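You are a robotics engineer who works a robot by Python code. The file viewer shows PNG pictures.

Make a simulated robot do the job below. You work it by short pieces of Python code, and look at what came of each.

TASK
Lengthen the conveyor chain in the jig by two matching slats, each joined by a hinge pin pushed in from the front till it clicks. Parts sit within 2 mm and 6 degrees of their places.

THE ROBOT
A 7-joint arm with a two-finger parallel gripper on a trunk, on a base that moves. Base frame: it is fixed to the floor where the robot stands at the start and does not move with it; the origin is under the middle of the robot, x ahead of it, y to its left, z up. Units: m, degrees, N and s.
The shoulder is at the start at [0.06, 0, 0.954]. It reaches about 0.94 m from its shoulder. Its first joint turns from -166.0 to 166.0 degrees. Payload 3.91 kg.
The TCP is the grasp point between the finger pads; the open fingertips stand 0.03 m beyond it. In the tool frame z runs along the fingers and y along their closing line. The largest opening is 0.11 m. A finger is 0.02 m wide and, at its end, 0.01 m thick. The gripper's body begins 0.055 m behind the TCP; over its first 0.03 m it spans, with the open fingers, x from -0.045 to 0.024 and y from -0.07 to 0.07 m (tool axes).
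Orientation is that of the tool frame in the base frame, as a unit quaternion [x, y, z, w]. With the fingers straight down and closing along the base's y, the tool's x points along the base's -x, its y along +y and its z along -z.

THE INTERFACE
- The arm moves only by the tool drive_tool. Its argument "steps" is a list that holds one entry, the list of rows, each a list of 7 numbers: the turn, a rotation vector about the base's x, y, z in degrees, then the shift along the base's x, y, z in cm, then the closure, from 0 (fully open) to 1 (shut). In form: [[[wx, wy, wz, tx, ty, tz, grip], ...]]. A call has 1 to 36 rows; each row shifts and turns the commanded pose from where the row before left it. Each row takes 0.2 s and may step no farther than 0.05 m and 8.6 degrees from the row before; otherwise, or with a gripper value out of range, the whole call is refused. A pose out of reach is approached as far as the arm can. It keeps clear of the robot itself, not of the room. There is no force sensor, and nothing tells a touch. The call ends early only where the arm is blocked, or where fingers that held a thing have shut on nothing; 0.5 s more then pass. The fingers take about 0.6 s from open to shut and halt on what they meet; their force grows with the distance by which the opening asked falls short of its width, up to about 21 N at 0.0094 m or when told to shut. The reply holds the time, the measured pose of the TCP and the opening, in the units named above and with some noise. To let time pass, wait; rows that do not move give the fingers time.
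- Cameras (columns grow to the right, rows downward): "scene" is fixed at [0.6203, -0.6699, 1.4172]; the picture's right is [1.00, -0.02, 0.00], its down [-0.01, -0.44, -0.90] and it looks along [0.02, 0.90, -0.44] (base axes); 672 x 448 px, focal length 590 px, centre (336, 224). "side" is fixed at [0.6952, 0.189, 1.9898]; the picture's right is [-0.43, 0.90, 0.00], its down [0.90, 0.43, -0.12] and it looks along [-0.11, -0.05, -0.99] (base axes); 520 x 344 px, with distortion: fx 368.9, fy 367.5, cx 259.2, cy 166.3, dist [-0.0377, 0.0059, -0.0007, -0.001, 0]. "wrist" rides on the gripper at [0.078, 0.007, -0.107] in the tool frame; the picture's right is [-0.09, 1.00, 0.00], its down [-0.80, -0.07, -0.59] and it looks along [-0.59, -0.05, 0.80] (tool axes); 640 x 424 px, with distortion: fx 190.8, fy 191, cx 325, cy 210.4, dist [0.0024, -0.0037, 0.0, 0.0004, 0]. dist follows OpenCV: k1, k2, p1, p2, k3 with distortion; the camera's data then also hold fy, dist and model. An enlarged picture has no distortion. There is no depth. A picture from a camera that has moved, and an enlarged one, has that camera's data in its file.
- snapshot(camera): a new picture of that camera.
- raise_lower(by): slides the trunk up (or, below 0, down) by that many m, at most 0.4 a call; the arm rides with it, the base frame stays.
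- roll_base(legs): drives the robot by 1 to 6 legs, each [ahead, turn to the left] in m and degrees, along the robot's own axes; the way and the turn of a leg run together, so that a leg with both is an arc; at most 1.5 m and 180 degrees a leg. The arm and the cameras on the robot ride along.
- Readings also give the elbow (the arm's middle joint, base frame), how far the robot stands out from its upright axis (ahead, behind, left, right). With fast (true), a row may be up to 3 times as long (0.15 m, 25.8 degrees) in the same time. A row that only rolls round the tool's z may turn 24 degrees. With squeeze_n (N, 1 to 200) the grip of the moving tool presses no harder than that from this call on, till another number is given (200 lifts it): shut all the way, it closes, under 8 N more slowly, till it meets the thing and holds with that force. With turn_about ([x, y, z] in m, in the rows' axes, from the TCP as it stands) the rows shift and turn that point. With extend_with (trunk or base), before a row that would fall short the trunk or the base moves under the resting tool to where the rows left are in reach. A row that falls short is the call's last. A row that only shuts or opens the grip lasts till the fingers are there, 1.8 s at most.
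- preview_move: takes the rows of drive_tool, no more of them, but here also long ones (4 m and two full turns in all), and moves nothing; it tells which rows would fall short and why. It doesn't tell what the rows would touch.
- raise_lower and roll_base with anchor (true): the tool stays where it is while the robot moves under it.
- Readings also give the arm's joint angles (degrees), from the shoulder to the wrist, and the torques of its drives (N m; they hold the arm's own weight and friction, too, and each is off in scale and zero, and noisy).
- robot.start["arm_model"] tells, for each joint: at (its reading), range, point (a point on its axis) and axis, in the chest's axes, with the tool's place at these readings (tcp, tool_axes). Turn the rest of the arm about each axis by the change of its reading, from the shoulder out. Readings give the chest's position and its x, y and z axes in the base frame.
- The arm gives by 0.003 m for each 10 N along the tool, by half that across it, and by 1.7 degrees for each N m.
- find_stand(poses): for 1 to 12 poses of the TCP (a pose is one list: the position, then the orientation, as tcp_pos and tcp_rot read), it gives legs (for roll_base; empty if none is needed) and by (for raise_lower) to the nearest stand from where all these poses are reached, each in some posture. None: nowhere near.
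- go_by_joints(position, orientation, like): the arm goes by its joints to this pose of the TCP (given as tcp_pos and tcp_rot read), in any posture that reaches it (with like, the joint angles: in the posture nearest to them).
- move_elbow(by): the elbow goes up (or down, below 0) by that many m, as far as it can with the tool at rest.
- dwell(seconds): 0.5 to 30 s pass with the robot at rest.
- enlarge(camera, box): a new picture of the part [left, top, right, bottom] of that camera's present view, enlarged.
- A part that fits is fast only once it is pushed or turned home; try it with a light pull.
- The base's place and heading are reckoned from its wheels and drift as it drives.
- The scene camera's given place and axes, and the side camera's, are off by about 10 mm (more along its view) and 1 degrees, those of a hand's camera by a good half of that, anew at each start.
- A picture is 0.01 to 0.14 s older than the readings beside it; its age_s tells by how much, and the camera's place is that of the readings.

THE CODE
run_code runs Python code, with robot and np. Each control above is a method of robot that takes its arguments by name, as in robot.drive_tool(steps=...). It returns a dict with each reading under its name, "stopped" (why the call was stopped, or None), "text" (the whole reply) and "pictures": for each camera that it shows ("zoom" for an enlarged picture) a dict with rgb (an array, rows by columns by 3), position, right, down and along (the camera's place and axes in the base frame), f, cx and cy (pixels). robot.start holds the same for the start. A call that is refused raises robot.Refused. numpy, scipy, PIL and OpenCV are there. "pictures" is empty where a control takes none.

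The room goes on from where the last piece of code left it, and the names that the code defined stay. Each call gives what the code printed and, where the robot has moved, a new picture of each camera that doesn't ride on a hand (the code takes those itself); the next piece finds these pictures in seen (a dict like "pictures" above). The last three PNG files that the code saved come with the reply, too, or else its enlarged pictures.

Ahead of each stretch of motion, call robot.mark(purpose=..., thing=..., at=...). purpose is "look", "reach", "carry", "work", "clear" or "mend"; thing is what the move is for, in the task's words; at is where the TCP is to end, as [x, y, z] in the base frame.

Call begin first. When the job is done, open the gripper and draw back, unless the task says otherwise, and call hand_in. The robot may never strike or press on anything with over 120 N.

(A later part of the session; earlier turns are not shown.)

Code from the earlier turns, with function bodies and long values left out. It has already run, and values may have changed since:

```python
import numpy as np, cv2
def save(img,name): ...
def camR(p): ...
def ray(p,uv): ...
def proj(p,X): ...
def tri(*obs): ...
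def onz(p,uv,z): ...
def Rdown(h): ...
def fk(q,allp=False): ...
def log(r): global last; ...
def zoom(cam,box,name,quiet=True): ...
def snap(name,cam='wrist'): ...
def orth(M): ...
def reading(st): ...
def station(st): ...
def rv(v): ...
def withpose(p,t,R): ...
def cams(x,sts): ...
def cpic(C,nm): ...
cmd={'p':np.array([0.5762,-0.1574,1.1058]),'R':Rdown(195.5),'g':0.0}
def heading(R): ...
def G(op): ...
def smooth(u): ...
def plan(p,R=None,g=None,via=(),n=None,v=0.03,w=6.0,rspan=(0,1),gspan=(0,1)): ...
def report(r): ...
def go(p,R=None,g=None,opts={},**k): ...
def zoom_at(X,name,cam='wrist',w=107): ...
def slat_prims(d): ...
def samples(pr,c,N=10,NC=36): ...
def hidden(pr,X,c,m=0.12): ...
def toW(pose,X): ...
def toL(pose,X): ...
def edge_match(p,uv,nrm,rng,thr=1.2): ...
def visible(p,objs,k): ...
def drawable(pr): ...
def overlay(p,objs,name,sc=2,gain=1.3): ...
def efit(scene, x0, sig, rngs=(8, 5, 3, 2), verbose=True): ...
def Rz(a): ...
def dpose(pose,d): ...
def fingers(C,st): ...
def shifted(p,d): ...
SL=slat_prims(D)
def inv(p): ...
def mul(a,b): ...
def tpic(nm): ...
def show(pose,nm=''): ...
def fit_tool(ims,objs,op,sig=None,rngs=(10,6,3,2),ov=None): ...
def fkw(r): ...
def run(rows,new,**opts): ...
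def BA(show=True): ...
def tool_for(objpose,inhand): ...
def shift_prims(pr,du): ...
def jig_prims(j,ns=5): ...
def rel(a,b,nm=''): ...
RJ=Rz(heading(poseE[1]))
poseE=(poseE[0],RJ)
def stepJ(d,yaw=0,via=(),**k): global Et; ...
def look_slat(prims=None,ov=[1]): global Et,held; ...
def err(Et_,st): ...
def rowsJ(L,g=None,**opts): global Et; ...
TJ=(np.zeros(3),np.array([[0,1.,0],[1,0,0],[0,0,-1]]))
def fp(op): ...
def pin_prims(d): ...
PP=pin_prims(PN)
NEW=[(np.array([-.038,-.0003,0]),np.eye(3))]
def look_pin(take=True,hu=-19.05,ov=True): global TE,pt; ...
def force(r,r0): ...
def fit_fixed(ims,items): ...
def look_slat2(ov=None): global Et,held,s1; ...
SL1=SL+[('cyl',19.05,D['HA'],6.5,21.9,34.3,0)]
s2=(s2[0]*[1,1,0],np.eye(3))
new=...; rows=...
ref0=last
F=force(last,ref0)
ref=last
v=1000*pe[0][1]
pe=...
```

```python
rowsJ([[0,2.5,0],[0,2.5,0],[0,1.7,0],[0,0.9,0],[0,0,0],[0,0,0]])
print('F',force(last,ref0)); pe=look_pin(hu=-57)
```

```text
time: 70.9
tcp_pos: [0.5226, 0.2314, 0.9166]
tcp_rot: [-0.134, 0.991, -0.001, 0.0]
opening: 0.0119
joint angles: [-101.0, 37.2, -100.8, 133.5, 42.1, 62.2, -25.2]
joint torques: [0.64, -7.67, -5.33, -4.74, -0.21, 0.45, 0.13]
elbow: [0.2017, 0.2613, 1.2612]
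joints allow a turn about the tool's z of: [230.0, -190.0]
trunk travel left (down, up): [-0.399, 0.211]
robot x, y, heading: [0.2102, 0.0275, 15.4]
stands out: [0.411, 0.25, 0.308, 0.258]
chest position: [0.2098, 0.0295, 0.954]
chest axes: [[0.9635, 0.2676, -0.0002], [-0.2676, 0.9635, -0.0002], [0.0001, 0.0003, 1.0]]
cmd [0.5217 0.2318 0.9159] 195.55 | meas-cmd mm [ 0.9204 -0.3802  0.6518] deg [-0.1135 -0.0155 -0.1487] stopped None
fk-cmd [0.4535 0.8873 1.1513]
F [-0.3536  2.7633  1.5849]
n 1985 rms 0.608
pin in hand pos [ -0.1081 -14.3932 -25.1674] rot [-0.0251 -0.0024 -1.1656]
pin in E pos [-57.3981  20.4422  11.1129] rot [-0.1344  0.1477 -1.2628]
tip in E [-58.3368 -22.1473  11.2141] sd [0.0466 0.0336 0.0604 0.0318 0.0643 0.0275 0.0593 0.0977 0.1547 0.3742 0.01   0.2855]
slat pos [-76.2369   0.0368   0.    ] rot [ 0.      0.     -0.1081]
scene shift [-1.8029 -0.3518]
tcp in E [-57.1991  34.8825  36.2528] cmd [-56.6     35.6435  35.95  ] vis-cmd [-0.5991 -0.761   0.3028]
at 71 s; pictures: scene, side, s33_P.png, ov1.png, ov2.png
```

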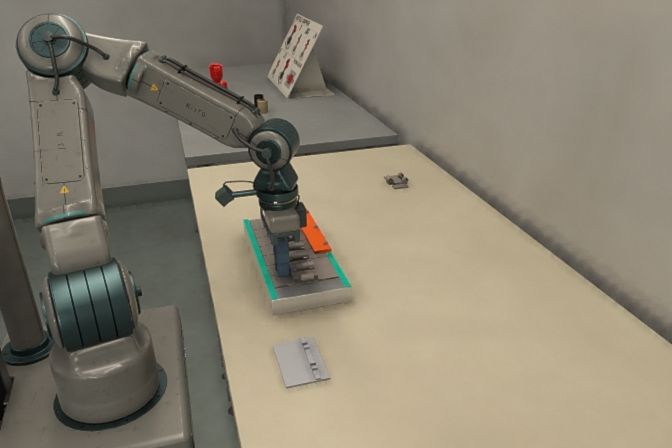

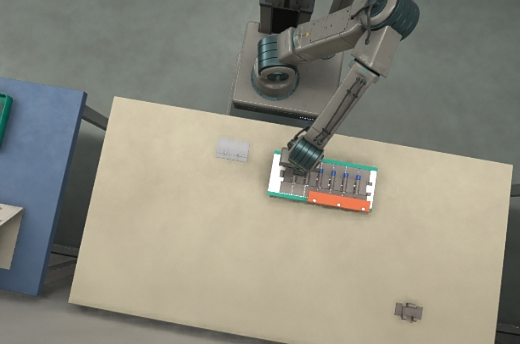

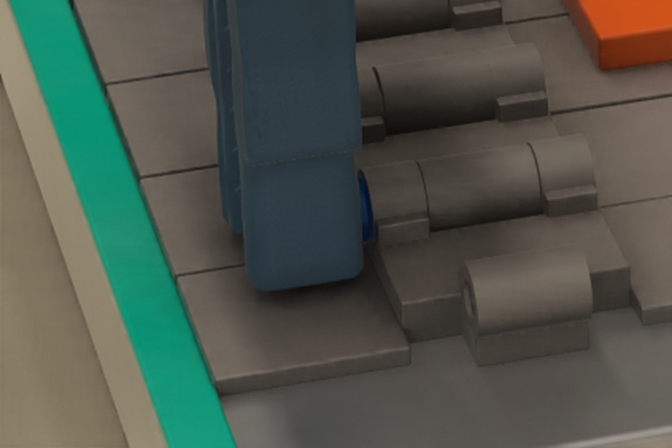

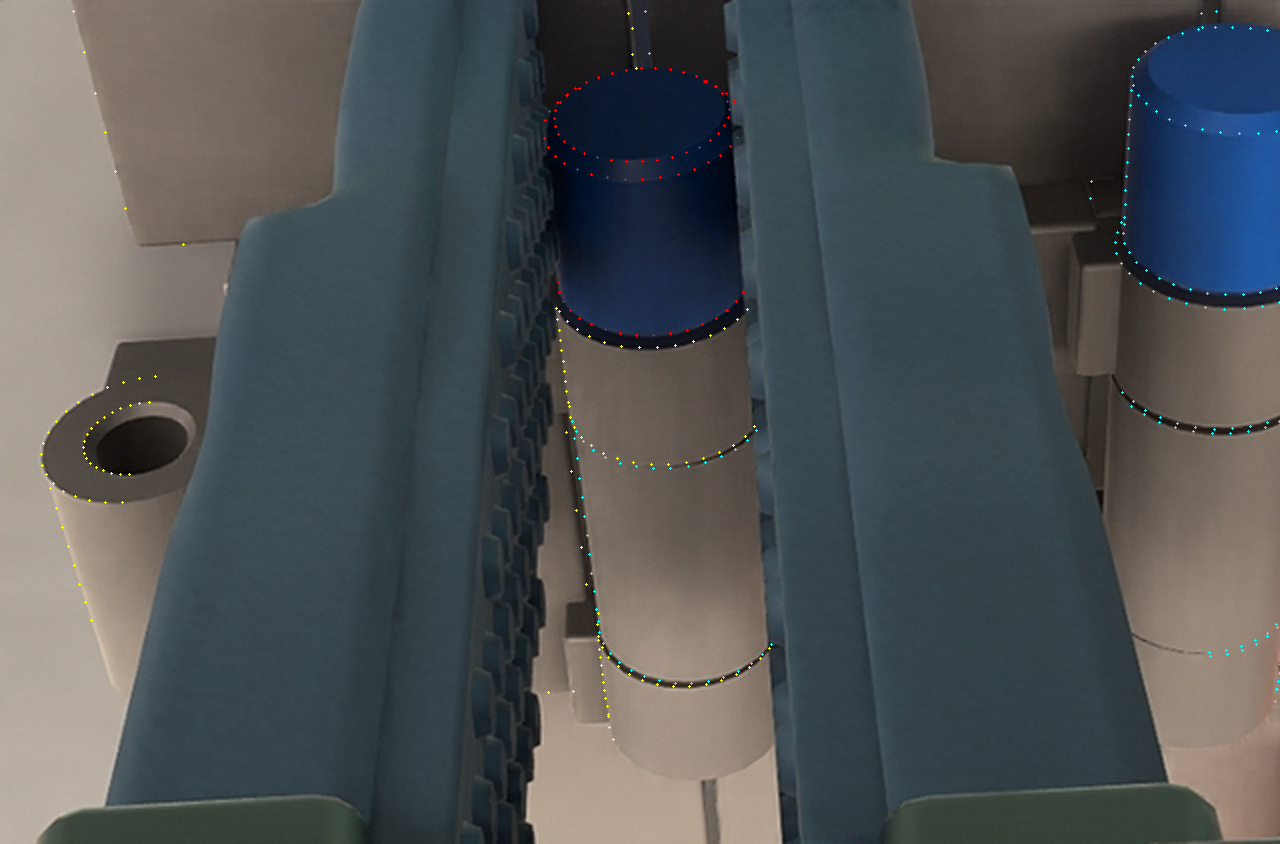

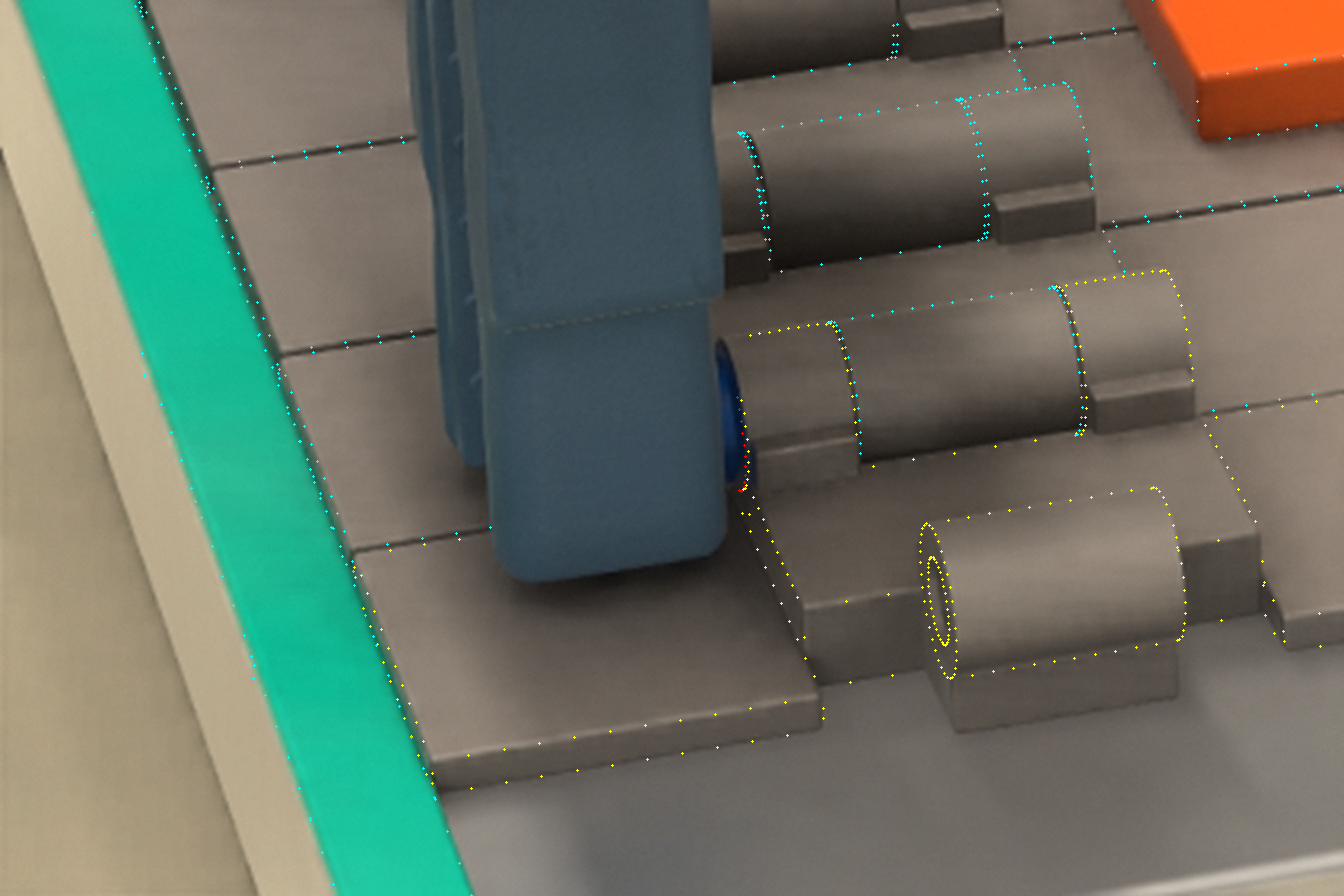

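```python
end=toW(poseE,[-57,75,170]); robot.mark(purpose='clear',thing='second hinge pin',at=[float(v) for v in end])
rowsJ([[0,-1.4,0],[0,0,0,G(0.023)],[0,1,3],[0,2,10],[0,4,18],[0,7,24,G(0.04)],[0,9,26,G(0.06)],[0,8,24,G(0.08)],[0,6,17,G(0.1)],[0,3,9,0.0],[0,1,3,0.0]])
zoom_at(toW(poseE,[-30,0,10]),'sF','scene',w=100); zoom_at(toW(poseE,[-19,0,10]),'tF','side',w=90); zoom_at(toW(poseE,[-20,10,10]),'wF',w=150)
```

```text
time: 73.6
tcp_pos: [0.4827, 0.2203, 1.0512]
tcp_rot: [-0.134, 0.991, 0.0, 0.003]
opening: 0.1097
joint angles: [-115.7, 42.7, -127.5, 124.1, 32.7, 85.7, -23.0]
joint torques: [0.64, -7.1, -4.94, -6.6, 0.03, 0.05, 0.04]
elbow: [0.1307, 0.2456, 1.2463]
joints allow a turn about the tool's z of: [230.0, 0.0]
trunk travel left (down, up): [-0.399, 0.211]
robot x, y, heading: [0.21, 0.0275, 15.4]
stands out: [0.365, 0.25, 0.311, 0.258]
chest position: [0.2094, 0.0293, 0.9545]
chest axes: [[0.9635, 0.2678, 0.0001], [-0.2678, 0.9635, -0.0001], [-0.0001, 0.0, 1.0]]
cmd [0.4835 0.2212 1.0499] 195.55 | meas-cmd mm [-0.8309 -0.8576  1.2518] deg [ 0.0465 -0.3406 -0.1487] stopped None
fk-cmd [-0.9838 -0.4979  0.6381]
at 74 s; pictures: scene, side, sF.png, tF.png, wF.png
```

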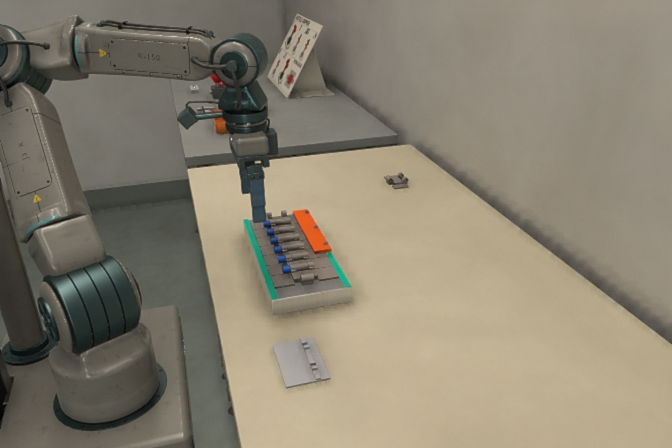

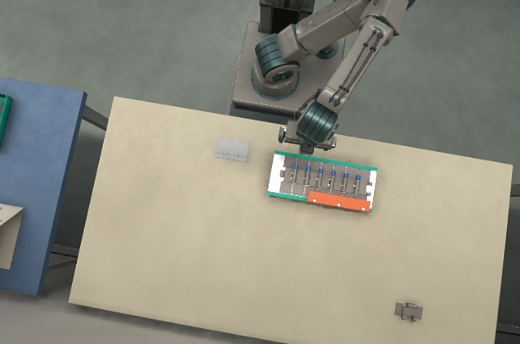

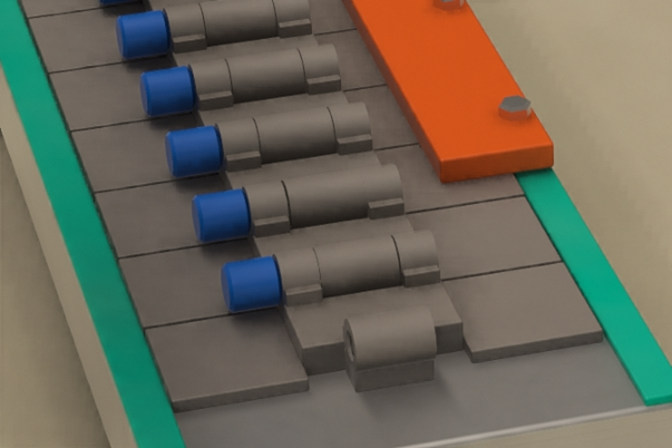

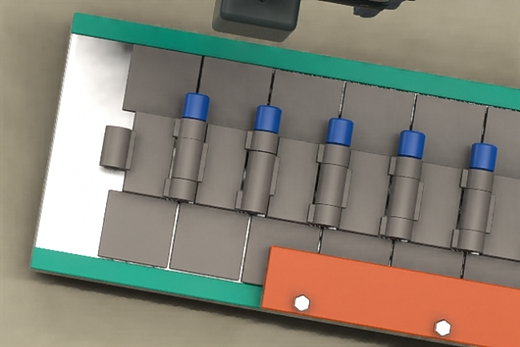

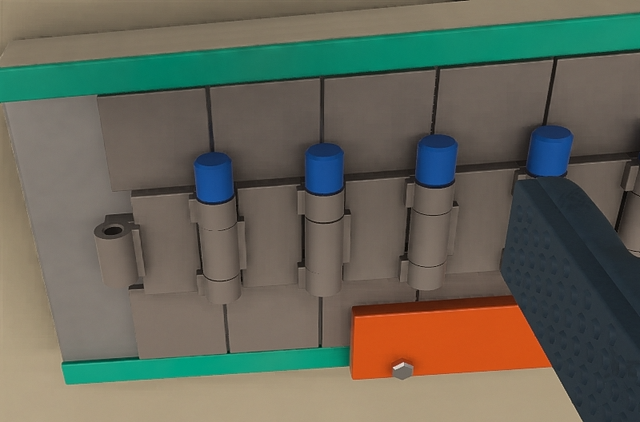

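```python
e=np.eye(3)
res,S=fit_fixed(['sF','tF'],[((np.array([-.0381,0,0]),e),SL),((np.array([-.0762,0,0]),e),SL),((np.array([-.01905,.0211,.01175]),e),PP[:2]),((np.array([-.05715,.0211,.01175]),e),PP[:2])])
```

```text
n 4221 rms 0.608
[ 0.0784 -0.1338  1.5425  0.9563]
 pos [-38.4254   0.4053   0.0624] rot [ 0.0799 -0.0032 -0.0927]
 pos [-76.9094   0.4121   0.1331] rot [ 0.0688 -0.04   -0.0297]
 pos [-19.4336  21.4183  11.8287] rot [ 0.0275 -0.      0.014 ]
 pos [-57.7735  21.365   11.7597] rot [-0.0255  0.      0.1124]
at 74 s; pictures: none, as the robot has not moved
```

Request:
hand_in()

```text
Handed in.
```

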